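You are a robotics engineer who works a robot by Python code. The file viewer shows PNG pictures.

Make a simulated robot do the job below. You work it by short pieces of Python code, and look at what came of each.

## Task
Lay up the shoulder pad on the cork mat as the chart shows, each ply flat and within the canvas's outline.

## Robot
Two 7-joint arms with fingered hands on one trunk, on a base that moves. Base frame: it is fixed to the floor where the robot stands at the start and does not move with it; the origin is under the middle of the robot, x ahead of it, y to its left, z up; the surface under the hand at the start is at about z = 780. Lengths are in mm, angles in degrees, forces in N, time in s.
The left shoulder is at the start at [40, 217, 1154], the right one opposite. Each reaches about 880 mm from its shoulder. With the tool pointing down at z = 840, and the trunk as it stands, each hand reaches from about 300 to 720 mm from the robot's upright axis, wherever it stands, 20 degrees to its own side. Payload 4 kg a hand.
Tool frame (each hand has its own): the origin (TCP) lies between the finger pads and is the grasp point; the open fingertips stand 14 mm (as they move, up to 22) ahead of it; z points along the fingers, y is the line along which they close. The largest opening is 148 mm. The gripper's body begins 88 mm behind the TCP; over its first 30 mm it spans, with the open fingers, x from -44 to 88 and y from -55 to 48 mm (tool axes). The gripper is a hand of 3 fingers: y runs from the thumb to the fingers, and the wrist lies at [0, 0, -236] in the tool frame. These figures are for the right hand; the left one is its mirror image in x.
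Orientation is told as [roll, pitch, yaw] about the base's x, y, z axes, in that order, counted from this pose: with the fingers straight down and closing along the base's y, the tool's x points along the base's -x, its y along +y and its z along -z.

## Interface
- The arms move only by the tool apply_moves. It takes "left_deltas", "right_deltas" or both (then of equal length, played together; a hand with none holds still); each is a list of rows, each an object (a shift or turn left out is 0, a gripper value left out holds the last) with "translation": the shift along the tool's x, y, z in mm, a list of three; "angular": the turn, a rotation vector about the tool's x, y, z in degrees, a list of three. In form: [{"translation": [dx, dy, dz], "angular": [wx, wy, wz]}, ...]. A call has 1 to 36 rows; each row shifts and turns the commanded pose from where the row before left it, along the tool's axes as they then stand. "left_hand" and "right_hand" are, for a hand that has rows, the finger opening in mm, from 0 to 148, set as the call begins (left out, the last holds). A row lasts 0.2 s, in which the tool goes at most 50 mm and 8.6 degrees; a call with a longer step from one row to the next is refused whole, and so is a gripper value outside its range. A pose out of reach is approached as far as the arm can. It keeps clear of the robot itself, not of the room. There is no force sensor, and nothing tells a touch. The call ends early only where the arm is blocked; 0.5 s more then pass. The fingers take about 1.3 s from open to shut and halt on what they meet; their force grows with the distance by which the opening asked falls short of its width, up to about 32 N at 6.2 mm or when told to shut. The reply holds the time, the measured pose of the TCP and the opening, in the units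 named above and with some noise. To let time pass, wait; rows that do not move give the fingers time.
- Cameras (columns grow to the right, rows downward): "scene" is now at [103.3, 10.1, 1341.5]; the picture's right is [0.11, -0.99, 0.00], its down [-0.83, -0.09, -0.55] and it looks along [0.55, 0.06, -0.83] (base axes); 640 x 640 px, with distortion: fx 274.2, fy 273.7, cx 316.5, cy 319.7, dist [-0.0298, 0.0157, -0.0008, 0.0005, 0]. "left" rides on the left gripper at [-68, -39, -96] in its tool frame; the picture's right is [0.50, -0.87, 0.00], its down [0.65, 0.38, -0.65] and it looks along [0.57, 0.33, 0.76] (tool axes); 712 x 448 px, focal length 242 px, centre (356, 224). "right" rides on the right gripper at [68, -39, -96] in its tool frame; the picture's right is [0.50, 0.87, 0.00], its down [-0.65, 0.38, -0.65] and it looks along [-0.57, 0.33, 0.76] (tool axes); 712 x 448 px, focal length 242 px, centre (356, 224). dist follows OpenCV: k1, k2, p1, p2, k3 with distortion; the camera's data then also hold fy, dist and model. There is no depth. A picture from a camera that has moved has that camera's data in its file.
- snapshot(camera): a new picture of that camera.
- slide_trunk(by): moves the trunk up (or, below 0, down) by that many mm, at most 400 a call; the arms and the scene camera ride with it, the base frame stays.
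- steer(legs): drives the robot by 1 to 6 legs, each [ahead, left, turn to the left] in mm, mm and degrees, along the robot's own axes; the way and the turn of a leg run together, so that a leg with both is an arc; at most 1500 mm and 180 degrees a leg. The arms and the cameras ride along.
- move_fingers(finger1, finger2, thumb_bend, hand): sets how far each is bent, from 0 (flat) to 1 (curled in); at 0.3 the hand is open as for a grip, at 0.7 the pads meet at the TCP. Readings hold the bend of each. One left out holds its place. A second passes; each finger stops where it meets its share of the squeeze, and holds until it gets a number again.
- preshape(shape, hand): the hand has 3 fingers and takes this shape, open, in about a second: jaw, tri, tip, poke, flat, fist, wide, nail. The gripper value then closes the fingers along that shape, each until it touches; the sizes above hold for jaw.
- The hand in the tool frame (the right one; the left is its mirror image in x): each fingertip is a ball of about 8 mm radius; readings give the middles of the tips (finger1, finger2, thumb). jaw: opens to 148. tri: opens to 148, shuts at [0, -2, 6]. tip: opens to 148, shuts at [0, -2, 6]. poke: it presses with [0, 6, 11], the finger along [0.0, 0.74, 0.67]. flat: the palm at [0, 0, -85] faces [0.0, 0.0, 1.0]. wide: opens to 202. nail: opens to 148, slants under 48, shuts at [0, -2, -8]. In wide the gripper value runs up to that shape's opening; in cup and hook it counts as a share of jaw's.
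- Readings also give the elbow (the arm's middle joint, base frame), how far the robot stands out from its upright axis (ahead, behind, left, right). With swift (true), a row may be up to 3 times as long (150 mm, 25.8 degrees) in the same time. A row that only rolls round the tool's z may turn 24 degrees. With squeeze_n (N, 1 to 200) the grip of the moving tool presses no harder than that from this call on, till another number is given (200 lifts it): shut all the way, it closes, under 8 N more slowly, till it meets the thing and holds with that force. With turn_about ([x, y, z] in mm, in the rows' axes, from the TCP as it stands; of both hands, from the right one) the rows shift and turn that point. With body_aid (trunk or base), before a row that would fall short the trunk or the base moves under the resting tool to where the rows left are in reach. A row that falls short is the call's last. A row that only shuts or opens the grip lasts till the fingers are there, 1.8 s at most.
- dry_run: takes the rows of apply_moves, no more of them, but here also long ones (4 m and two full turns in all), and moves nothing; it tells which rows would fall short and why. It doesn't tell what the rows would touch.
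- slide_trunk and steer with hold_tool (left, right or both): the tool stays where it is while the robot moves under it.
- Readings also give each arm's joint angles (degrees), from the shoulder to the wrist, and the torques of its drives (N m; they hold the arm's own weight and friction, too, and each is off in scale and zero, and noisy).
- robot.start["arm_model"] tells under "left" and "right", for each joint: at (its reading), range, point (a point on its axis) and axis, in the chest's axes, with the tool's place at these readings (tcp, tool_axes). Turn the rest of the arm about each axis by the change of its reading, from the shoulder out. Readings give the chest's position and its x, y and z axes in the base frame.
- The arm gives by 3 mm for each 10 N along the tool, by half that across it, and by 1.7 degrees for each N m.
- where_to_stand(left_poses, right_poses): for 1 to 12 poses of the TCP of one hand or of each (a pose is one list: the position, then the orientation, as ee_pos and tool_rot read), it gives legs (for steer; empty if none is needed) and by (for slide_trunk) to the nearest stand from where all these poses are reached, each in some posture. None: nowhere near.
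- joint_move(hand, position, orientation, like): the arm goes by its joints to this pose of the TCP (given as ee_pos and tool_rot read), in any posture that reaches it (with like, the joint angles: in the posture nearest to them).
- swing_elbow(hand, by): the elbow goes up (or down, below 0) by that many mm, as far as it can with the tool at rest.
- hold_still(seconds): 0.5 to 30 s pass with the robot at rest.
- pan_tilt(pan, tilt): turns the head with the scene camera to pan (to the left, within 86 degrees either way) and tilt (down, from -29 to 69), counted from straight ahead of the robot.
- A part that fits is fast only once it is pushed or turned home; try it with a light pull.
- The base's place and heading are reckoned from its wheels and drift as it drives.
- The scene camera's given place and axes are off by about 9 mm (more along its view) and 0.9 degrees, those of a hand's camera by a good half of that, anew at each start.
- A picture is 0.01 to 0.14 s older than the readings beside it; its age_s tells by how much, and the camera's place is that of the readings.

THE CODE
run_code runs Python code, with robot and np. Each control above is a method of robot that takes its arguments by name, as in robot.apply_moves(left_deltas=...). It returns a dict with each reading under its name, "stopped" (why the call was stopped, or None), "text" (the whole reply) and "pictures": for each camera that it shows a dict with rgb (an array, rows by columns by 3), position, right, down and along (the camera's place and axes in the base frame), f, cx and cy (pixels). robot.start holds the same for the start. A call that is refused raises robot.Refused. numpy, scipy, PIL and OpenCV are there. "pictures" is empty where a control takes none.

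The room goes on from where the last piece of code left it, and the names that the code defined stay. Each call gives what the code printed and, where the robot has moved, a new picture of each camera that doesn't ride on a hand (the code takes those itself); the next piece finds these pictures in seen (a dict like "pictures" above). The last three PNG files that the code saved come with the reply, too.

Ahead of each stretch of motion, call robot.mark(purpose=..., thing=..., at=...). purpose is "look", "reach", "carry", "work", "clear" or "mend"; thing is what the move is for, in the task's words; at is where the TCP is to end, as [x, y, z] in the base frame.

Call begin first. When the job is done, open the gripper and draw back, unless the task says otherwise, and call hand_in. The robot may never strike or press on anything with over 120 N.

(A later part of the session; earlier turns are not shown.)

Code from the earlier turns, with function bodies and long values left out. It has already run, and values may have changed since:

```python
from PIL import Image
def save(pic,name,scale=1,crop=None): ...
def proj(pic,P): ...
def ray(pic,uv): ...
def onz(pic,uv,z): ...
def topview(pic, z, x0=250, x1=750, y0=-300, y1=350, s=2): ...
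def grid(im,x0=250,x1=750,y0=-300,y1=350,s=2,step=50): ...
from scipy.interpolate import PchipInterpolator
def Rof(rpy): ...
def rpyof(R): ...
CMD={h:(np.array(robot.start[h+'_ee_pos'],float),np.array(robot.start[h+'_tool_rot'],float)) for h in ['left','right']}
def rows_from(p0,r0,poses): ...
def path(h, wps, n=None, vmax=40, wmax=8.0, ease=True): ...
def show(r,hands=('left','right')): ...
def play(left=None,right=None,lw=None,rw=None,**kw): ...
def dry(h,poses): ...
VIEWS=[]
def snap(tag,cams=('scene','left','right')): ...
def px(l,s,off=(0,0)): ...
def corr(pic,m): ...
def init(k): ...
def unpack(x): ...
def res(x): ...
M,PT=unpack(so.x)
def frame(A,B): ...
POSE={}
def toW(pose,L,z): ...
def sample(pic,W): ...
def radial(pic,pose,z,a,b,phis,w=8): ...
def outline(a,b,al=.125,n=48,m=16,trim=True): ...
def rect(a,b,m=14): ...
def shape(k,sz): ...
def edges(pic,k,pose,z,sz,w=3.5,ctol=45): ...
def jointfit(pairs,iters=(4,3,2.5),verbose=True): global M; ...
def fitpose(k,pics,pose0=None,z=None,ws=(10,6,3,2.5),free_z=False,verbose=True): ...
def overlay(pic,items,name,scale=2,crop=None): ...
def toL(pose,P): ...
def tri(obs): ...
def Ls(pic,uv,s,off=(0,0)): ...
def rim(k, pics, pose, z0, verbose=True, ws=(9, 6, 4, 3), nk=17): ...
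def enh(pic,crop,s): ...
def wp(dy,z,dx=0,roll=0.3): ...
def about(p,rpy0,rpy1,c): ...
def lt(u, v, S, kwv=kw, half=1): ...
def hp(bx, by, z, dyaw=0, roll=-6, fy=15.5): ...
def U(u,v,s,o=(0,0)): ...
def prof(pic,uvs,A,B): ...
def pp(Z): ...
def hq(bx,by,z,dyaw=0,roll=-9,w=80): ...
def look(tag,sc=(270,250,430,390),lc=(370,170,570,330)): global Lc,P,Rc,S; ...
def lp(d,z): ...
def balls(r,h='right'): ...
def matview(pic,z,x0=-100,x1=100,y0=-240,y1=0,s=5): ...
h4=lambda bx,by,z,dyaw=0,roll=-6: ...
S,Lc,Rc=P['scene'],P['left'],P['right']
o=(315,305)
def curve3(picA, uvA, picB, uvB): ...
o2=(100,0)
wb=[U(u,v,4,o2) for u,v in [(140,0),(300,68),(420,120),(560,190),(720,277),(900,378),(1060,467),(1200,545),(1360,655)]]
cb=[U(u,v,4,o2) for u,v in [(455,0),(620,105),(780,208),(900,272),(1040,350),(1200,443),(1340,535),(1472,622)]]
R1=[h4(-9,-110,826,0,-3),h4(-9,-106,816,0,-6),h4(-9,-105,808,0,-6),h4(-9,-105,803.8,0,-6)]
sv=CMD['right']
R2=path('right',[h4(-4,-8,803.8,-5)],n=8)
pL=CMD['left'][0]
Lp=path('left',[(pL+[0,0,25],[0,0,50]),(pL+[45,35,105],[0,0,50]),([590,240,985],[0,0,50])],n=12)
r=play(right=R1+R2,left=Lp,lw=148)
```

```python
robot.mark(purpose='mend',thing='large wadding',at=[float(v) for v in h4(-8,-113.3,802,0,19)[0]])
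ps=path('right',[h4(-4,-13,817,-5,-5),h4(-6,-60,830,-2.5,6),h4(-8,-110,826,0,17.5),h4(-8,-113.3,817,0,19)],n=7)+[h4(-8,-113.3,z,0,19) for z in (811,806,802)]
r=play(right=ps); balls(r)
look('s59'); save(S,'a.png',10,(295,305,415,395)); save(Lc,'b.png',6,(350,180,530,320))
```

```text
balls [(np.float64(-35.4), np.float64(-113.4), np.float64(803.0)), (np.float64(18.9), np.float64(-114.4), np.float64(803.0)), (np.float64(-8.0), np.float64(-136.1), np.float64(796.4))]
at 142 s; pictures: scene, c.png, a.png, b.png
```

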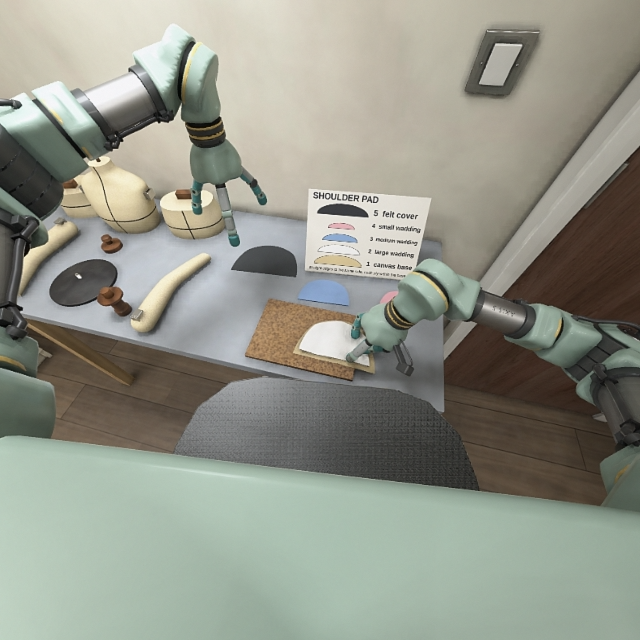

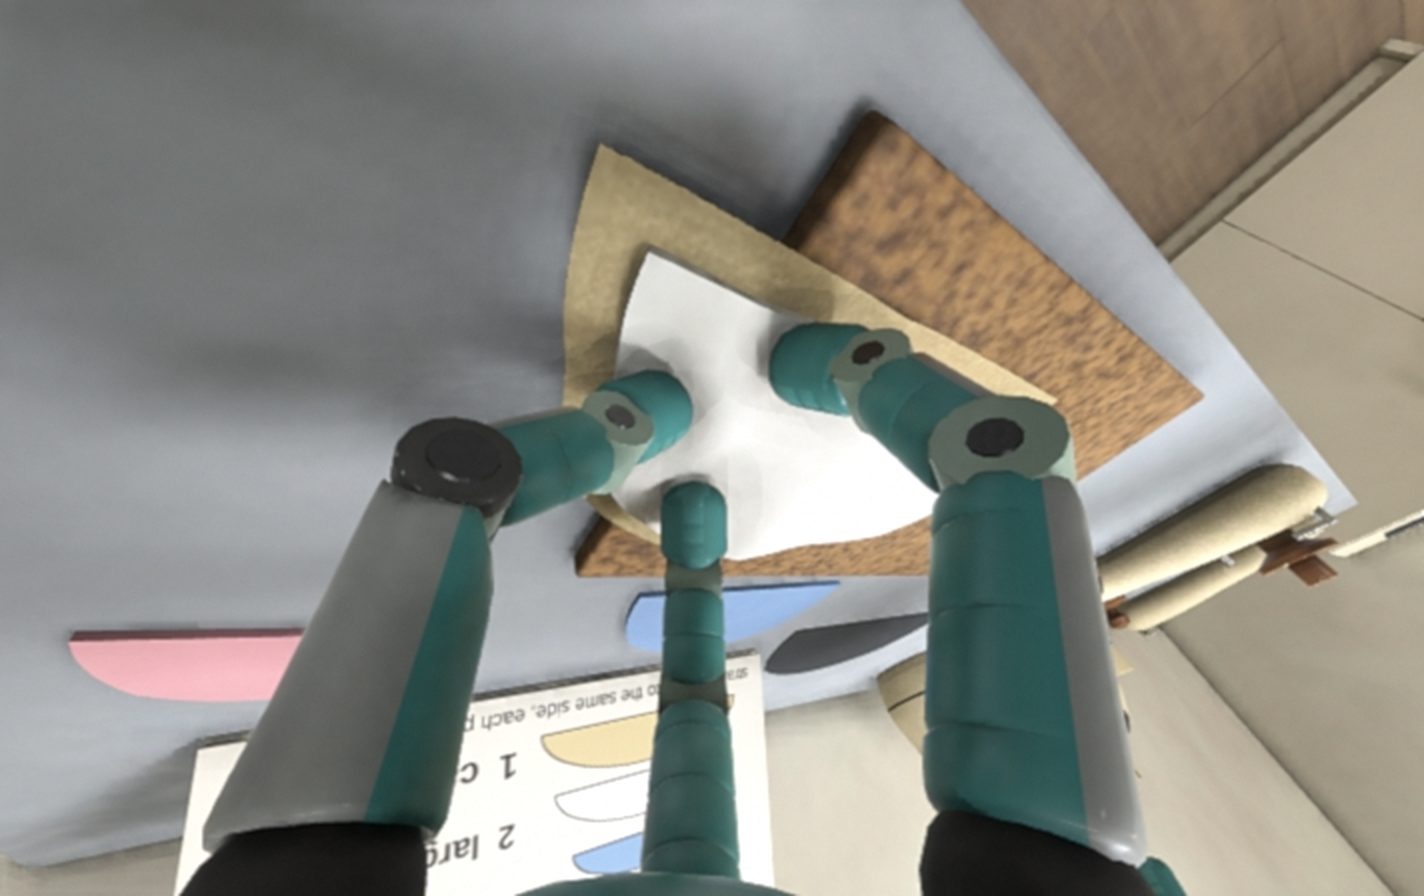

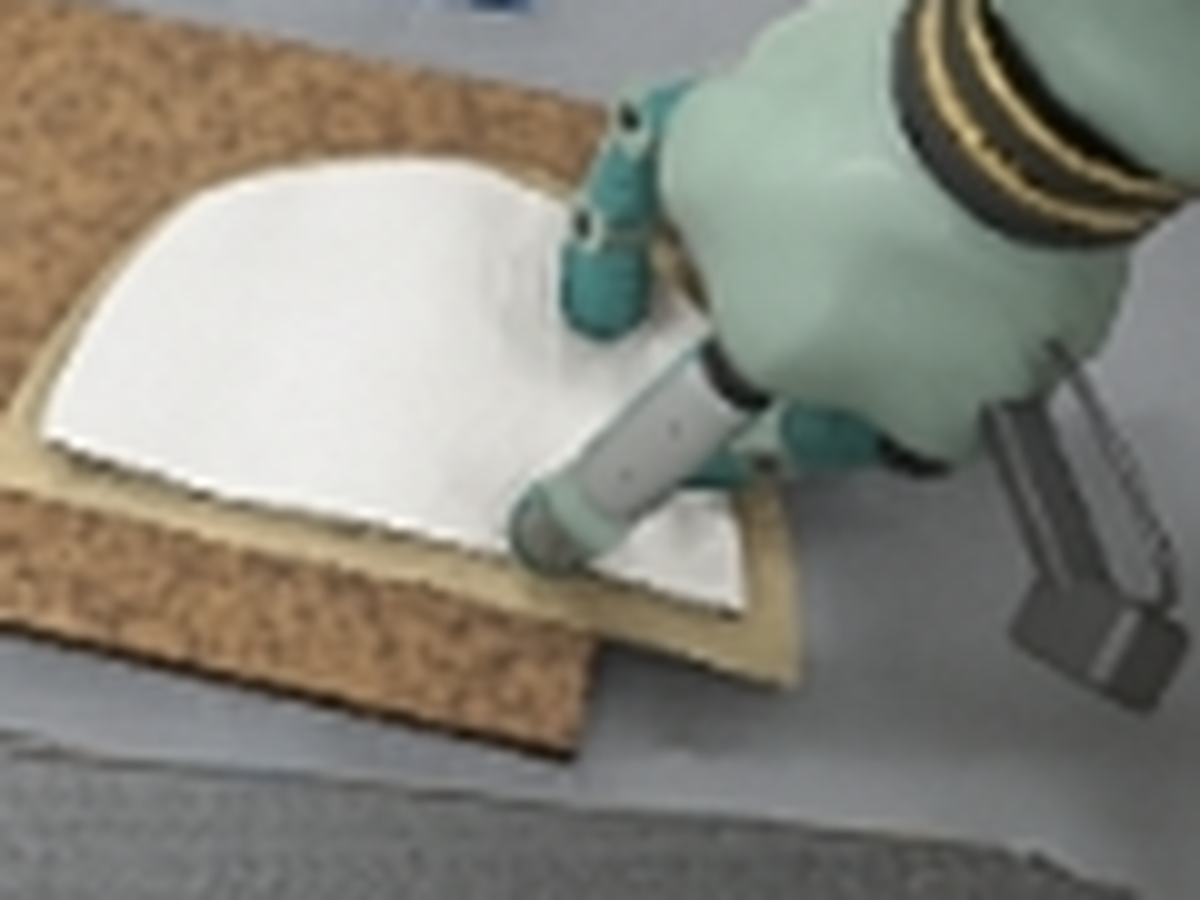

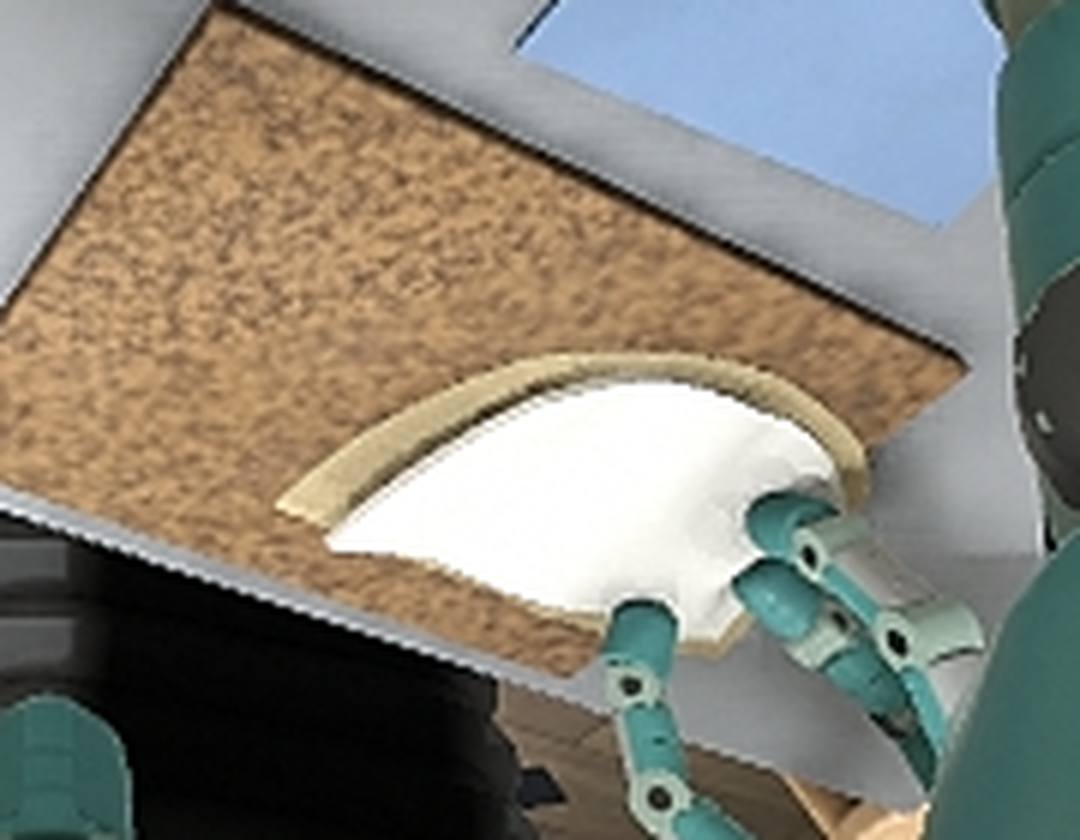

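```python
r=play(right=[h4(-8,-115.3,801.3,0,19.5),h4(-8,-117,800.6,0,20)]); balls(r)
Pa=snap('s60',['right']); save(Pa['right'],'b.png',2)
r=play(right=path('right',[h4(-8,-116,809,0,18),h4(-4,-95,835,0,0)],n=5),rw=60); balls(r)
P=snap('s61'); S,Lc,Rc=P['scene'],P['left'],P['right']
save(S,'a.png',10,(285,305,405,395)); save(Rc,'c.png',2)
```

```text
balls [(np.float64(-36.0), np.float64(-116.1), np.float64(801.6)), (np.float64(17.1), np.float64(-114.8), np.float64(801.8)), (np.float64(-9.8), np.float64(-139.1), np.float64(795.0))]
balls [(np.float64(-37.3), np.float64(-90.1), np.float64(829.5)), (np.float64(28.1), np.float64(-90.8), np.float64(829.5)), (np.float64(-3.2), np.float64(-146.7), np.float64(828.6))]
at 144 s; pictures: scene, b.png, a.png, c.png
```

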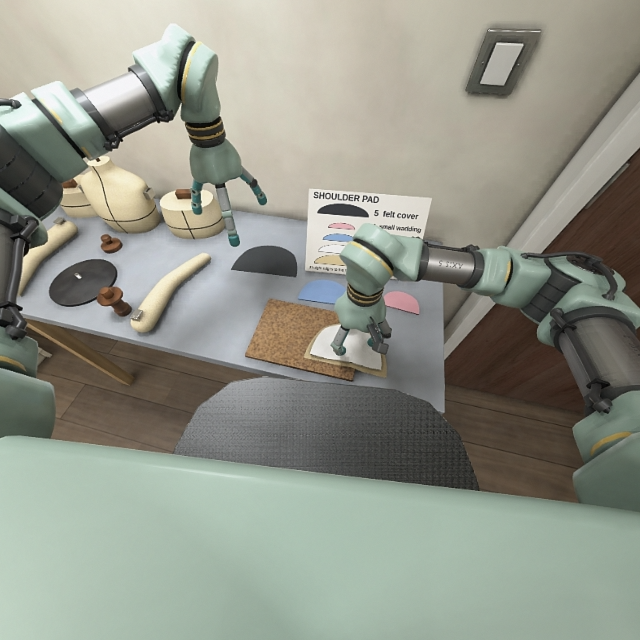

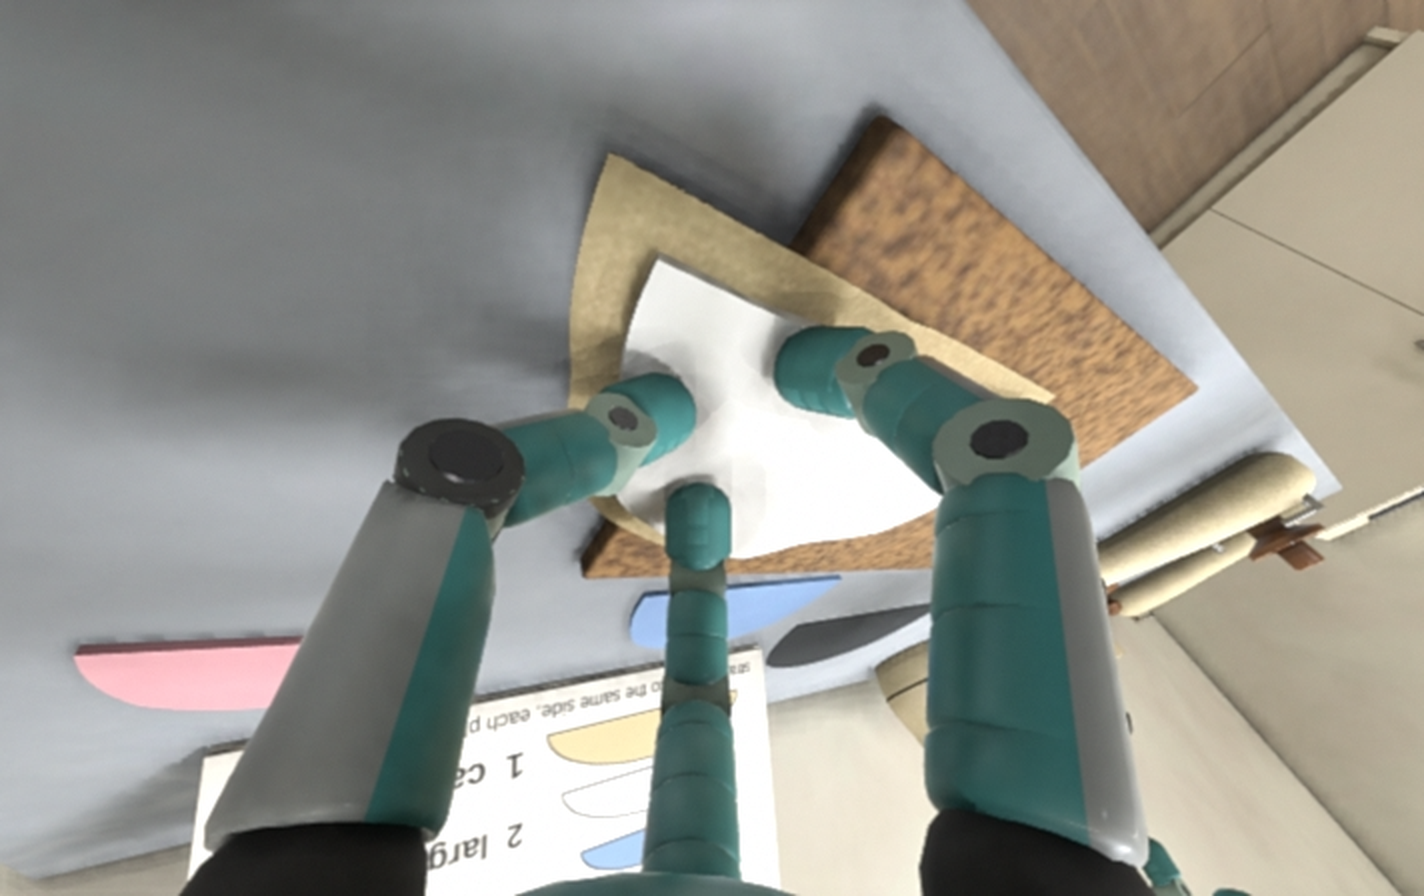

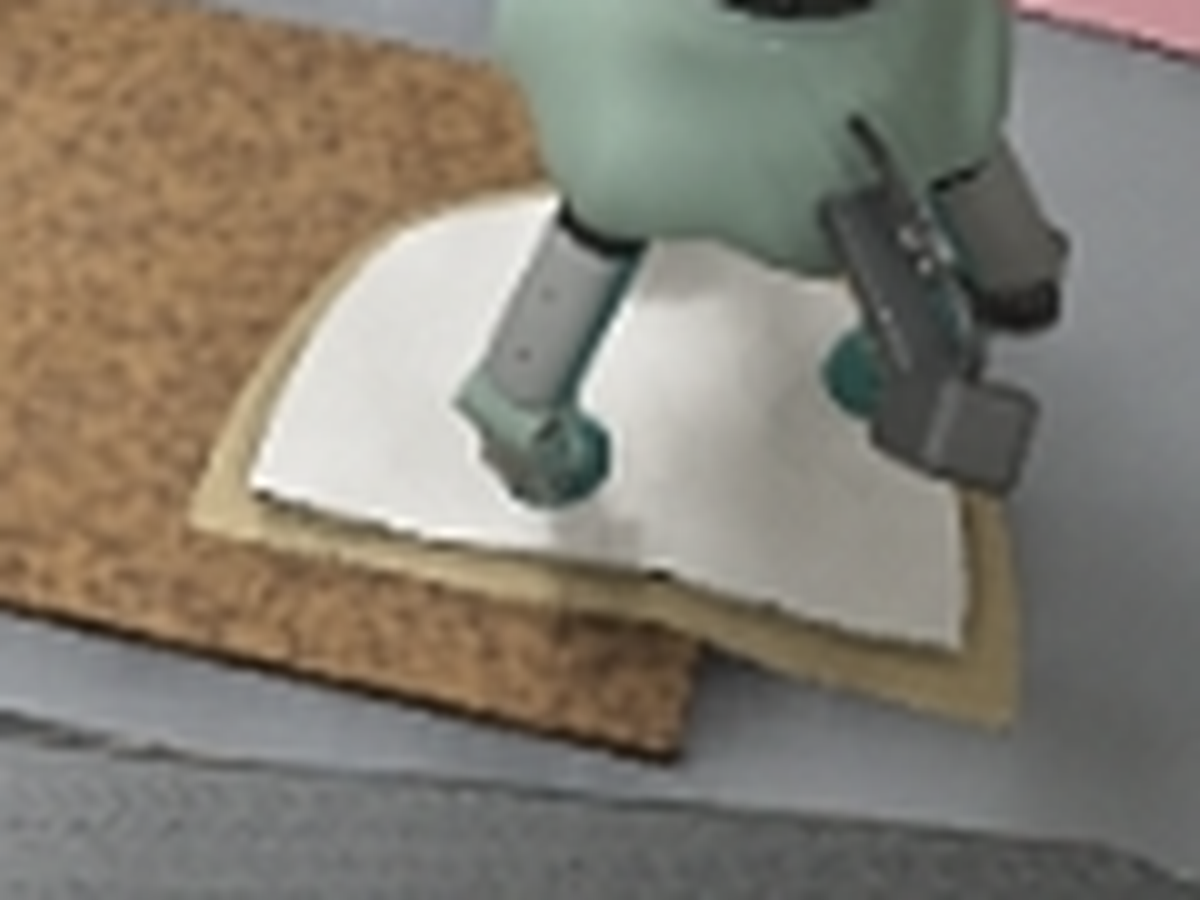

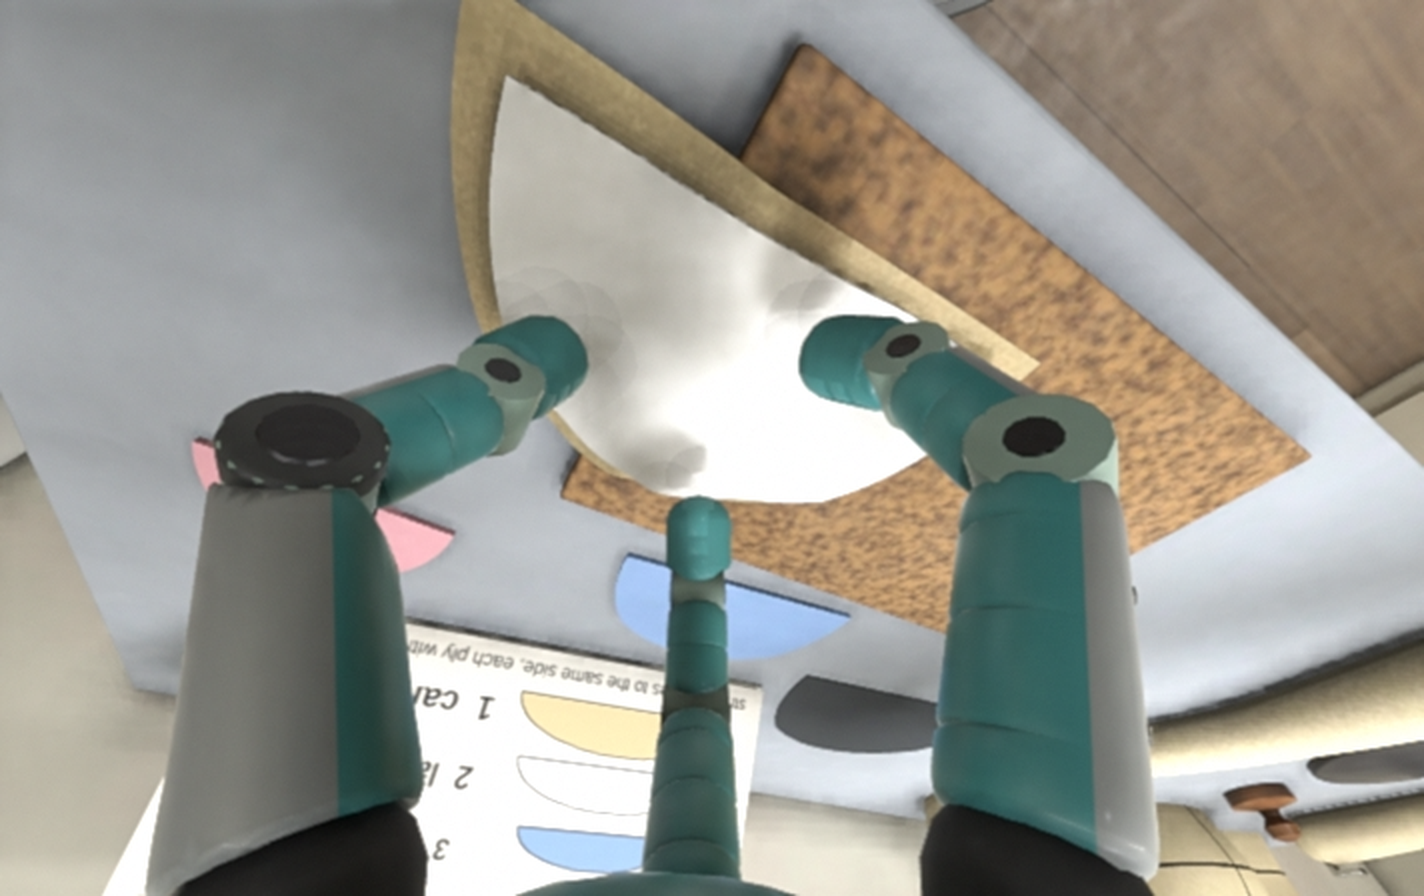

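```python
pm=fitpose('m',[S,Lc,Rc],ws=(8,5,3,2.5))
Image.fromarray(matview(S,793,y0=-220,y1=20)).save('a.png'); Image.fromarray(matview(Rc,793,y0=-220,y1=20)).save('c.png'); save(Lc,'b.png',7,(380,200,530,320))
```

```text
m pose [422.38  60.73  -7.88] z 790.4 n [40, 46, 35] mad px 0.41 p90 1.81
at 144 s; pictures: a.png, c.png, b.png
```

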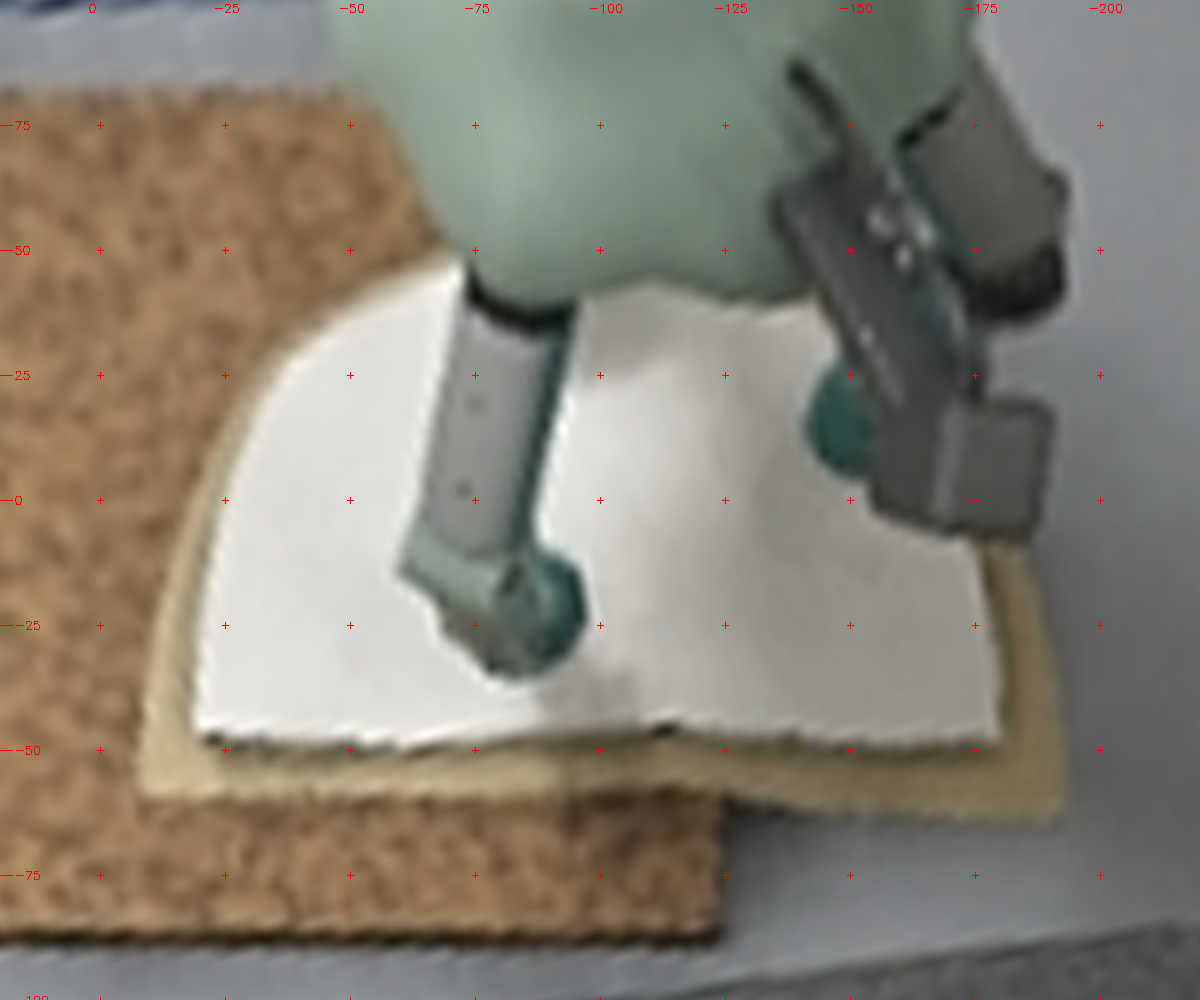

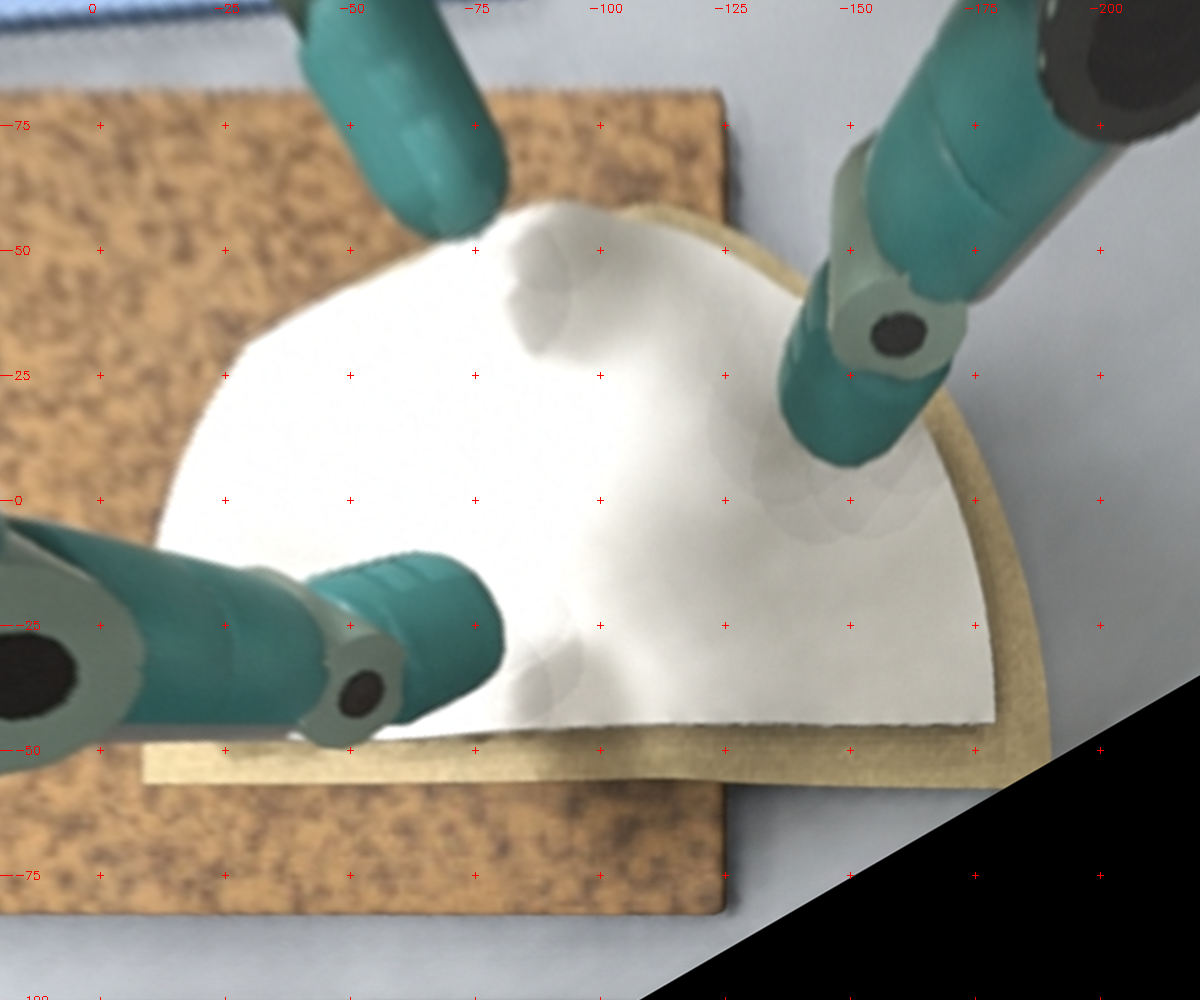

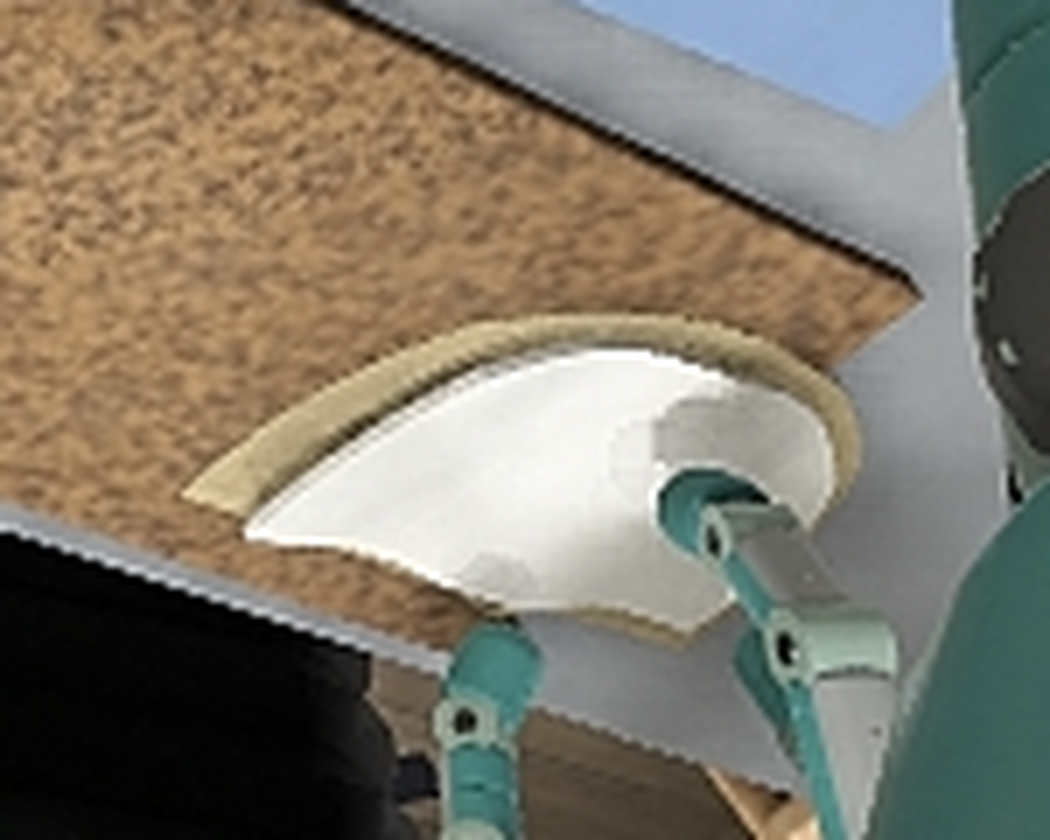

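```python
h6=lambda bx,by,z,dyaw=0,roll=-6: hp(bx,by,z,dyaw,roll,19)
robot.mark(purpose='carry',thing='canvas base with large wadding',at=[float(v) for v in h6(0,2,803.8)[0]])
R1=[h6(-2,-96,826,0,-4),h6(0,-100,817,0,-6),h6(0,-101,809.5,0,-6),h6(0,-101,803.8,0,-6)]
sv=CMD['right']; CMD['right']=R1[-1]; R2=path('right',[h6(0,2.5,803.8,0)],n=8); CMD['right']=sv
r=play(right=R1+R2); balls(r)
look('s62'); Image.fromarray(matview(S,793,y0=-120,y1=120)).save('a.png'); save(Lc,'b.png',6,(330,170,510,310))
```

```text
balls [(np.float64(-33.9), np.float64(4.8), np.float64(802.3)), (np.float64(32.4), np.float64(5.8), np.float64(801.7)), (np.float64(0.0), np.float64(-51.7), np.float64(807.2))]
at 147 s; pictures: scene, c.png, a.png, b.png
```

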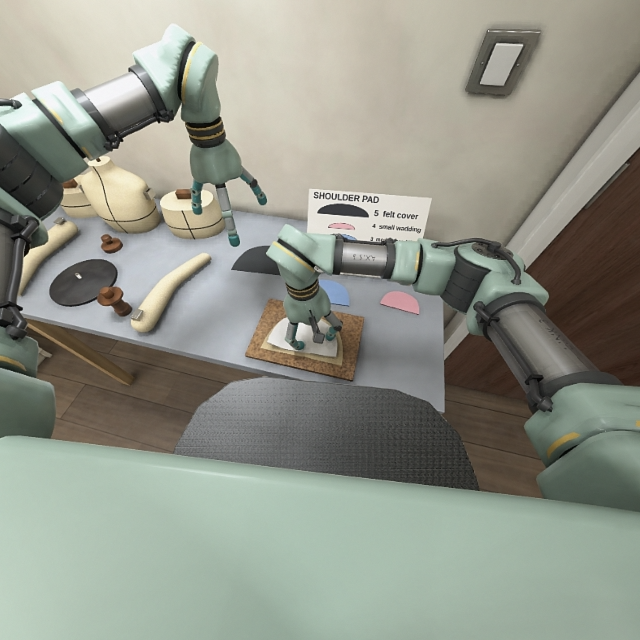

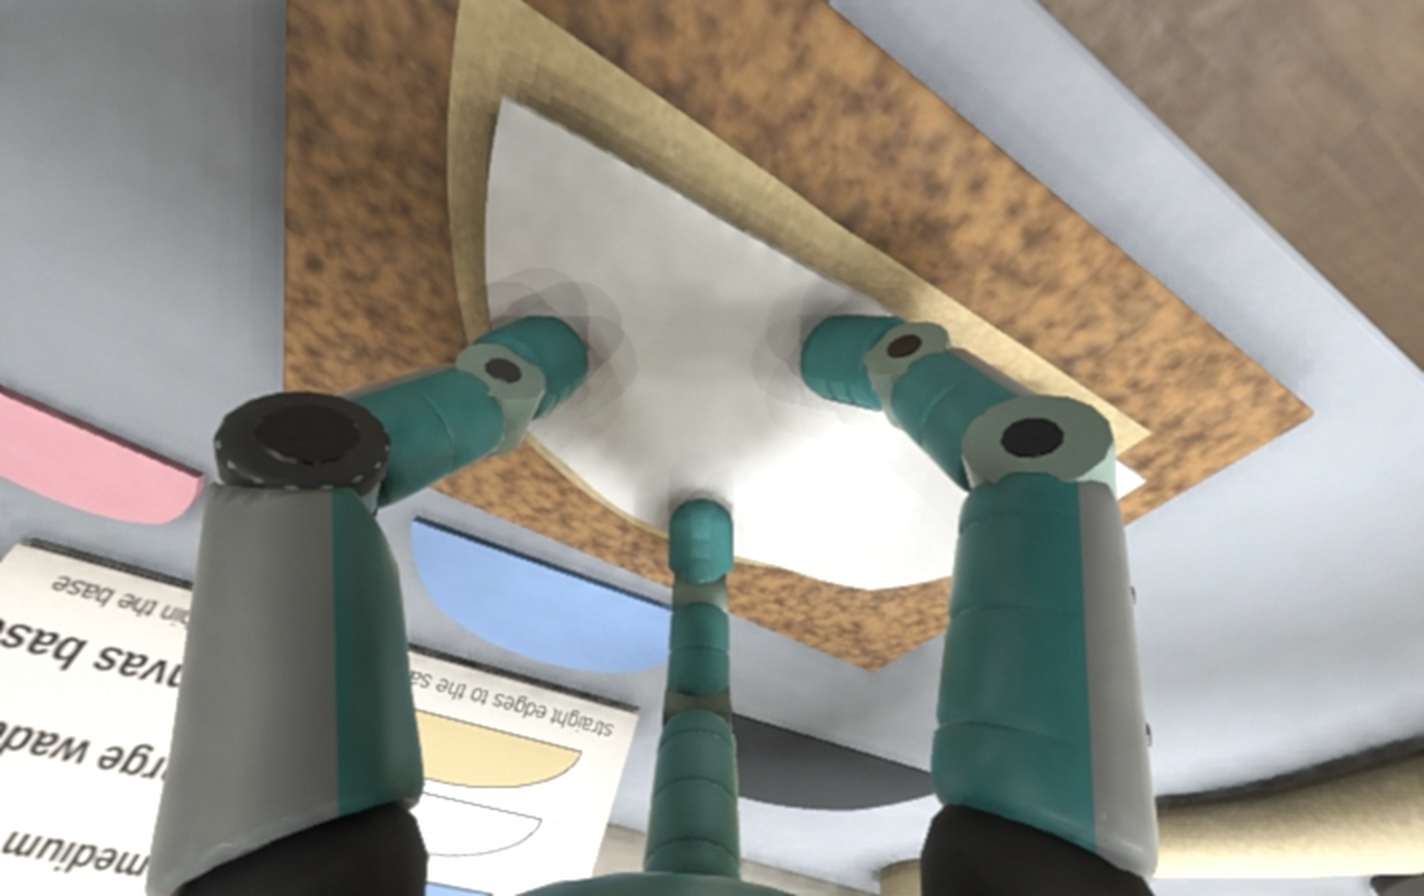

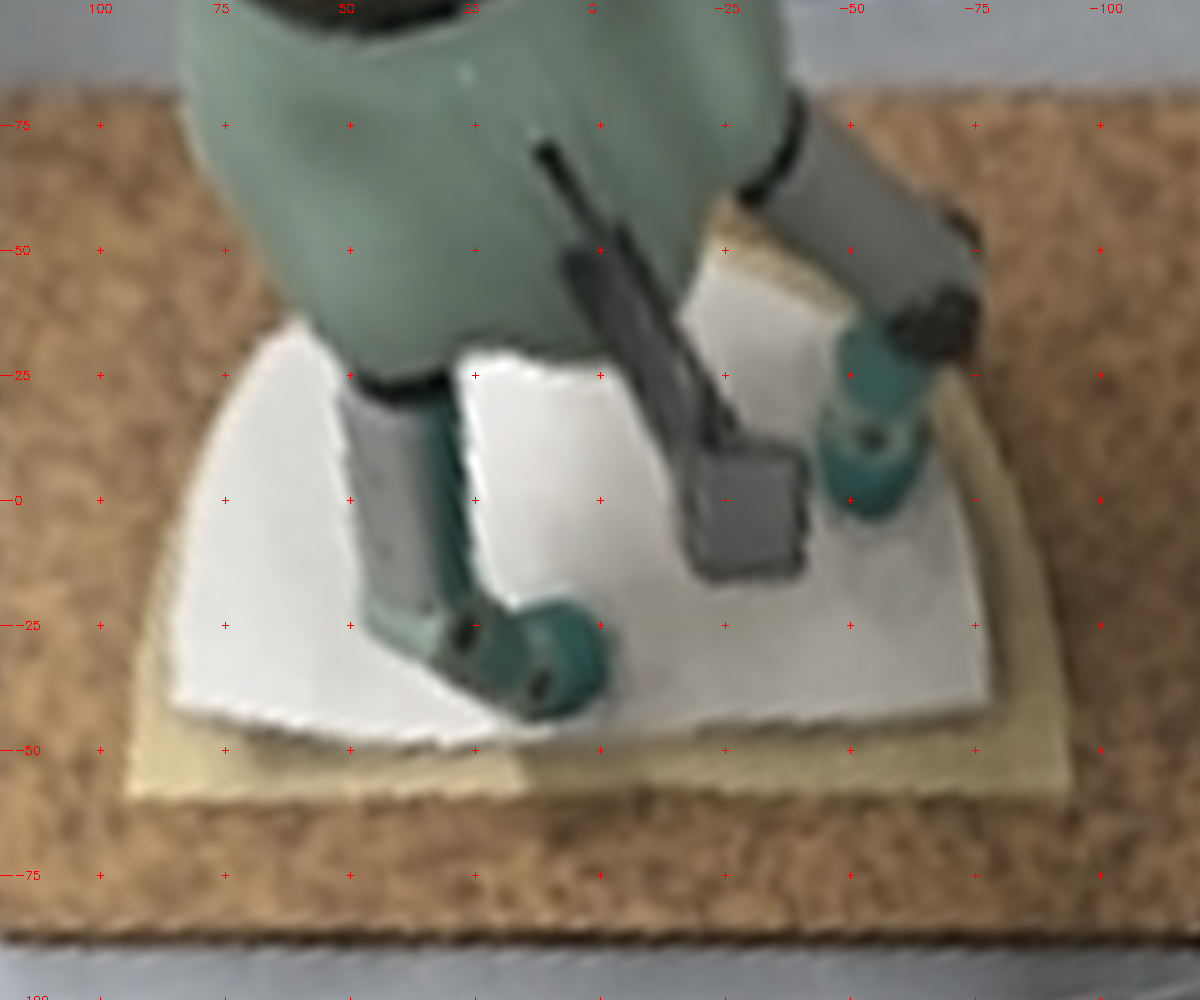

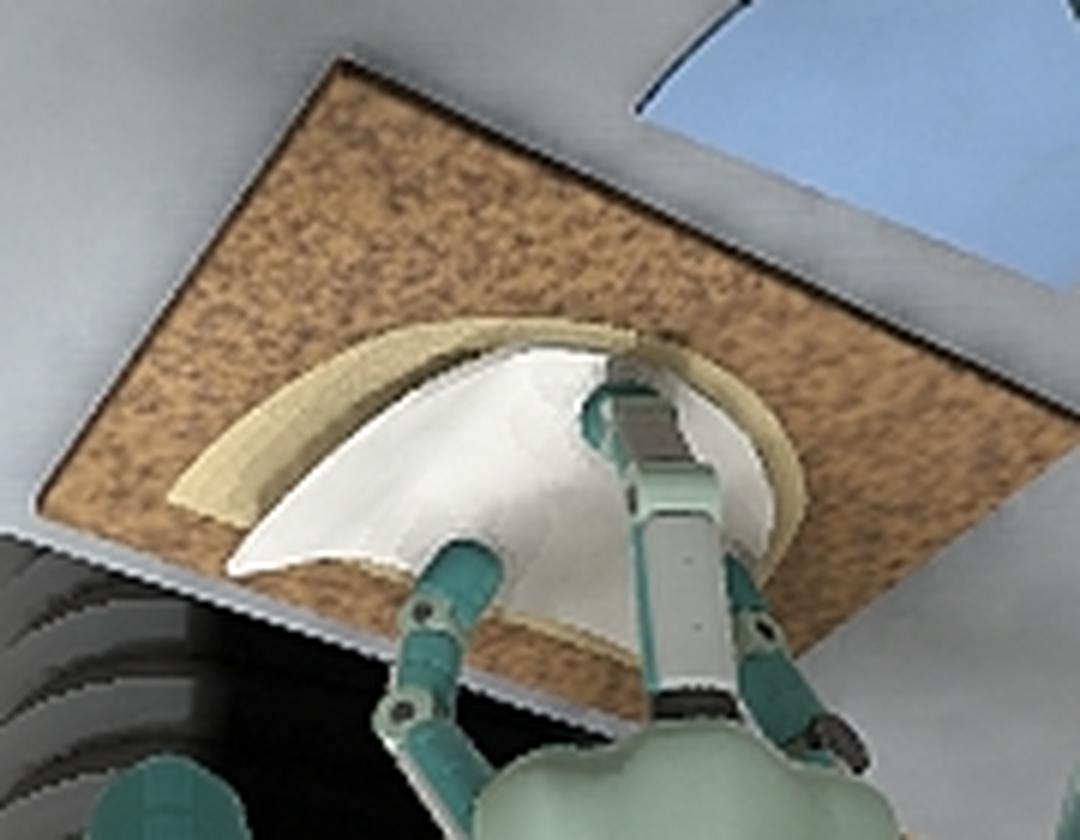

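```python
for h in ('left','right'): print(h,[ (j['range']) for j in robot.start['arm_model'][h]['joints']] if 'joints' in robot.start['arm_model'][h] else robot.start['arm_model'][h])
def dr(h,wps):
    ps=[(np.array(p,float),np.array(o,float)) for p,o in wps]
    ps=path(h,ps,vmax=48,wmax=8)
    if len(ps)>36: ps=path(h,wps,n=36)
    rr=robot.dry_run(**{h+'_deltas':rows_from(*CMD[h],ps)}); print(len(ps),rr['text'][:420].replace('\n',' | '))
for yaw in (86,-94):
    print('right',yaw); dr('right',[([440,40,870],[0,0,(yaw-8)/2]),([545,31,850],[0,0,yaw]),([545,31,796],[0,0,yaw]),([545,31,850],[0,0,yaw]),([400,62,830],[0,0,yaw-4])])
    print('right pink',yaw); dr('right',[([440,40,870],[0,0,(yaw-8)/2]),([535,-166,850],[0,0,yaw-10]),([535,-166,796],[0,0,yaw-10])])
print('left'); dr('left',[([545,31,850],[0,0,86]),([545,31,796],[0,0,86]),([545,31,850],[0,0,86]),([400,62,830],[0,0,82])])
dr('left',[([640,207,850],[0,0,87]),([640,207,796],[0,0,87]),([640,207,850],[0,0,87]),([400,62,830],[0,0,82])])
```

```text
left {'at': [97.36, 60.32, -78.85, 104.64, -131.77, 134.23, -94.01], 'range': [[-66.0, 170.0], [-23.0, 147.0], [-147.0, 147.0], [2.0, 144.0], [-164.0, 164.0], [-164.0, 164.0], [-172.0, 172.0]], 'point': [[35.0, 144.9, 1.2], [35.0, 215.0, 1.3], [88.8, 310.2, 8.6], [238.9, 517.7, 34.8], [318.9, 477.9, 63.6], [445.2, 347.6, 116.0], [445.6, 347.7, 61.0]], 'axis': [[0.0, -1.0, -0.0013], [-0.1323, -0.0013, 0.9912], [-0.4908, -0.8687, -0.0667], [0.2964, -0.0945, -0.9504], [-0.6687, 0.69, -0.2771], [-0.065, 0.8631, 0.5009], [-0.0077, -0.0014, 1.0]], 'slides': [False, False, False, False, False, False, False], 'tcp': [447.0, 347.9, -119.7], 'tool_axes': [[-1.0, -0.0006, -0.0077], [-0.0006, 1.0, 0.0014], [0.0077, 0.0014, -1.0]]}
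right {'at': [106.2, 19.34, -73.64, 110.75, -115.25, 131.06, 138.7], 'range': [[-66.0, 170.0], [-23.0, 147.0], [-147.0, 147.0], [2.0, 144.0], [-164.0, 164.0], [-164.0, 164.0], [-172.0, 172.0]], 'point': [[35.0, -147.9, 0.8], [35.0, -218.1, 0.7], [134.2, -254.4, 29.9], [372.3, -312.0, 109.0], [390.4, -226.0, 141.9], [369.6, -44.0, 187.9], [370.0, -43.9, 132.9]], 'axis': [[0.0, -1.0, -0.0013], [0.2832, 0.0013, -0.9591], [0.9049, -0.3316, 0.2667], [-0.3612, -0.2669, 0.8935], [-0.1101, 0.9637, 0.2434], [-0.6469, 0.5724, -0.5039], [0.0074, 0.0019, -1.0]], 'slides': [False, False, False, False, False, False, False], 'tcp': [371.3, -43.6, -47.7], 'tool_axes': [[-1.0, 0.0, -0.0074], [-0.0001, 1.0, 0.0019], [0.0074, 0.0019, -1.0]]}
right 86
23 every row is in reach | right fingertips at the last pose, as now bent (base frame): [[376.0, 32.0, 824.0], [384.0, 98.0, 824.0], [437.0, 57.0, 824.0]]
right pink 86
19 every row is in reach | right fingertips at the last pose, as now bent (base frame): [[507.0, -193.0, 790.0], [522.0, -129.0, 790.0], [571.0, -175.0, 790.0]]
right -94
22 right hand would fall short: row 9, 10, 11, 12, 13, 14, 16, 19, 20, 21, 22 (row 9: joint 5, 7 at its end (1 is at the shoulder); short by 11.0 mm and 7.0 degrees; another posture of the arm reaches the last pose; with body_aid the robot looks for a place from which the rows are in reach) | right fingertips at the last pose, as now bent (base frame): [[423.0, 92.0, 824.0], [414.0, 27.0, 824.0], [361.0, 67.0, 824.0]]
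right pink -94
18 right hand would fall short: row 9, 10, 11, 12, 14, 17 (row 9: joint 5, 7 at its end (1 is at the shoulder); short by 15.0 mm and 7.0 degrees; another posture of the arm reaches the last pose; with body_aid the robot looks for a place from which the rows are in reach) | right fingertips at the last pose, as now bent (base frame): [[560.0, -139.0, 790.0], [545.0, -203.0, 790.0], [497.0, -157.0, 790.0]]
left
17 left hand would fall short: row 15, 16, 17 (row 15: the arm would meet the other arm; short by 42.0 mm and 1.0 degrees; the last pose is in reach with the trunk moved by -200.0 mm; with body_aid the robot looks for a place from which the rows are in reach) | left fingertips at the last pose, as now bent (base frame): [[369.0, 137.0, 826.0], [349.0, -3.0, 826.0], [481.0, 50.0, 826.0]]
21 left hand would fall short: row 19, 20, 21 (row 19: the arm would meet the other arm; short by 43.0 mm and 1.0 degrees; the last pose is in reach with the trunk moved by -200.0 mm; with body_aid the robot looks for a place from which the rows are in reach) | left fingertips at the last pose, as now bent (base frame): [[369.0, 137.0, 825.0], [349.0, -4.0, 826.0], [481.0, 50.0, 826.0]]
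at 147 s; pictures: scene
```

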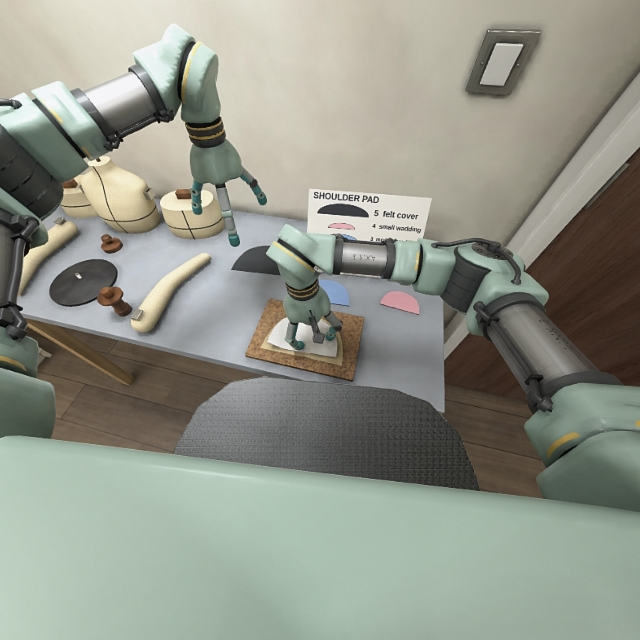

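```python
p55=[p for p in VIEWS if p['tag']=='s59']; S9=[p for p in p55 if p['cam']=='scene'][0]; R9=[p for p in p55 if p['cam']=='right'][0]
save(S9,'a.png',8,(295,180,445,320))
Image.fromarray(grid(topview(corr(S9,M['scene']),781.5,x0=480,x1=760,y0=-260,y1=330,s=2.4),x0=480,x1=760,y0=-260,y1=330,s=2.4)).save('b.png')
p61=[p for p in VIEWS if p['tag']=='s52' and p['cam']=='right'][0]
Image.fromarray(grid(topview(corr(p61,M['right']),781.5,x0=480,x1=760,y0=-260,y1=330,s=2.4),x0=480,x1=760,y0=-260,y1=330,s=2.4)).save('c.png')
```

```text
at 147 s; pictures: a.png, b.png, c.png
```

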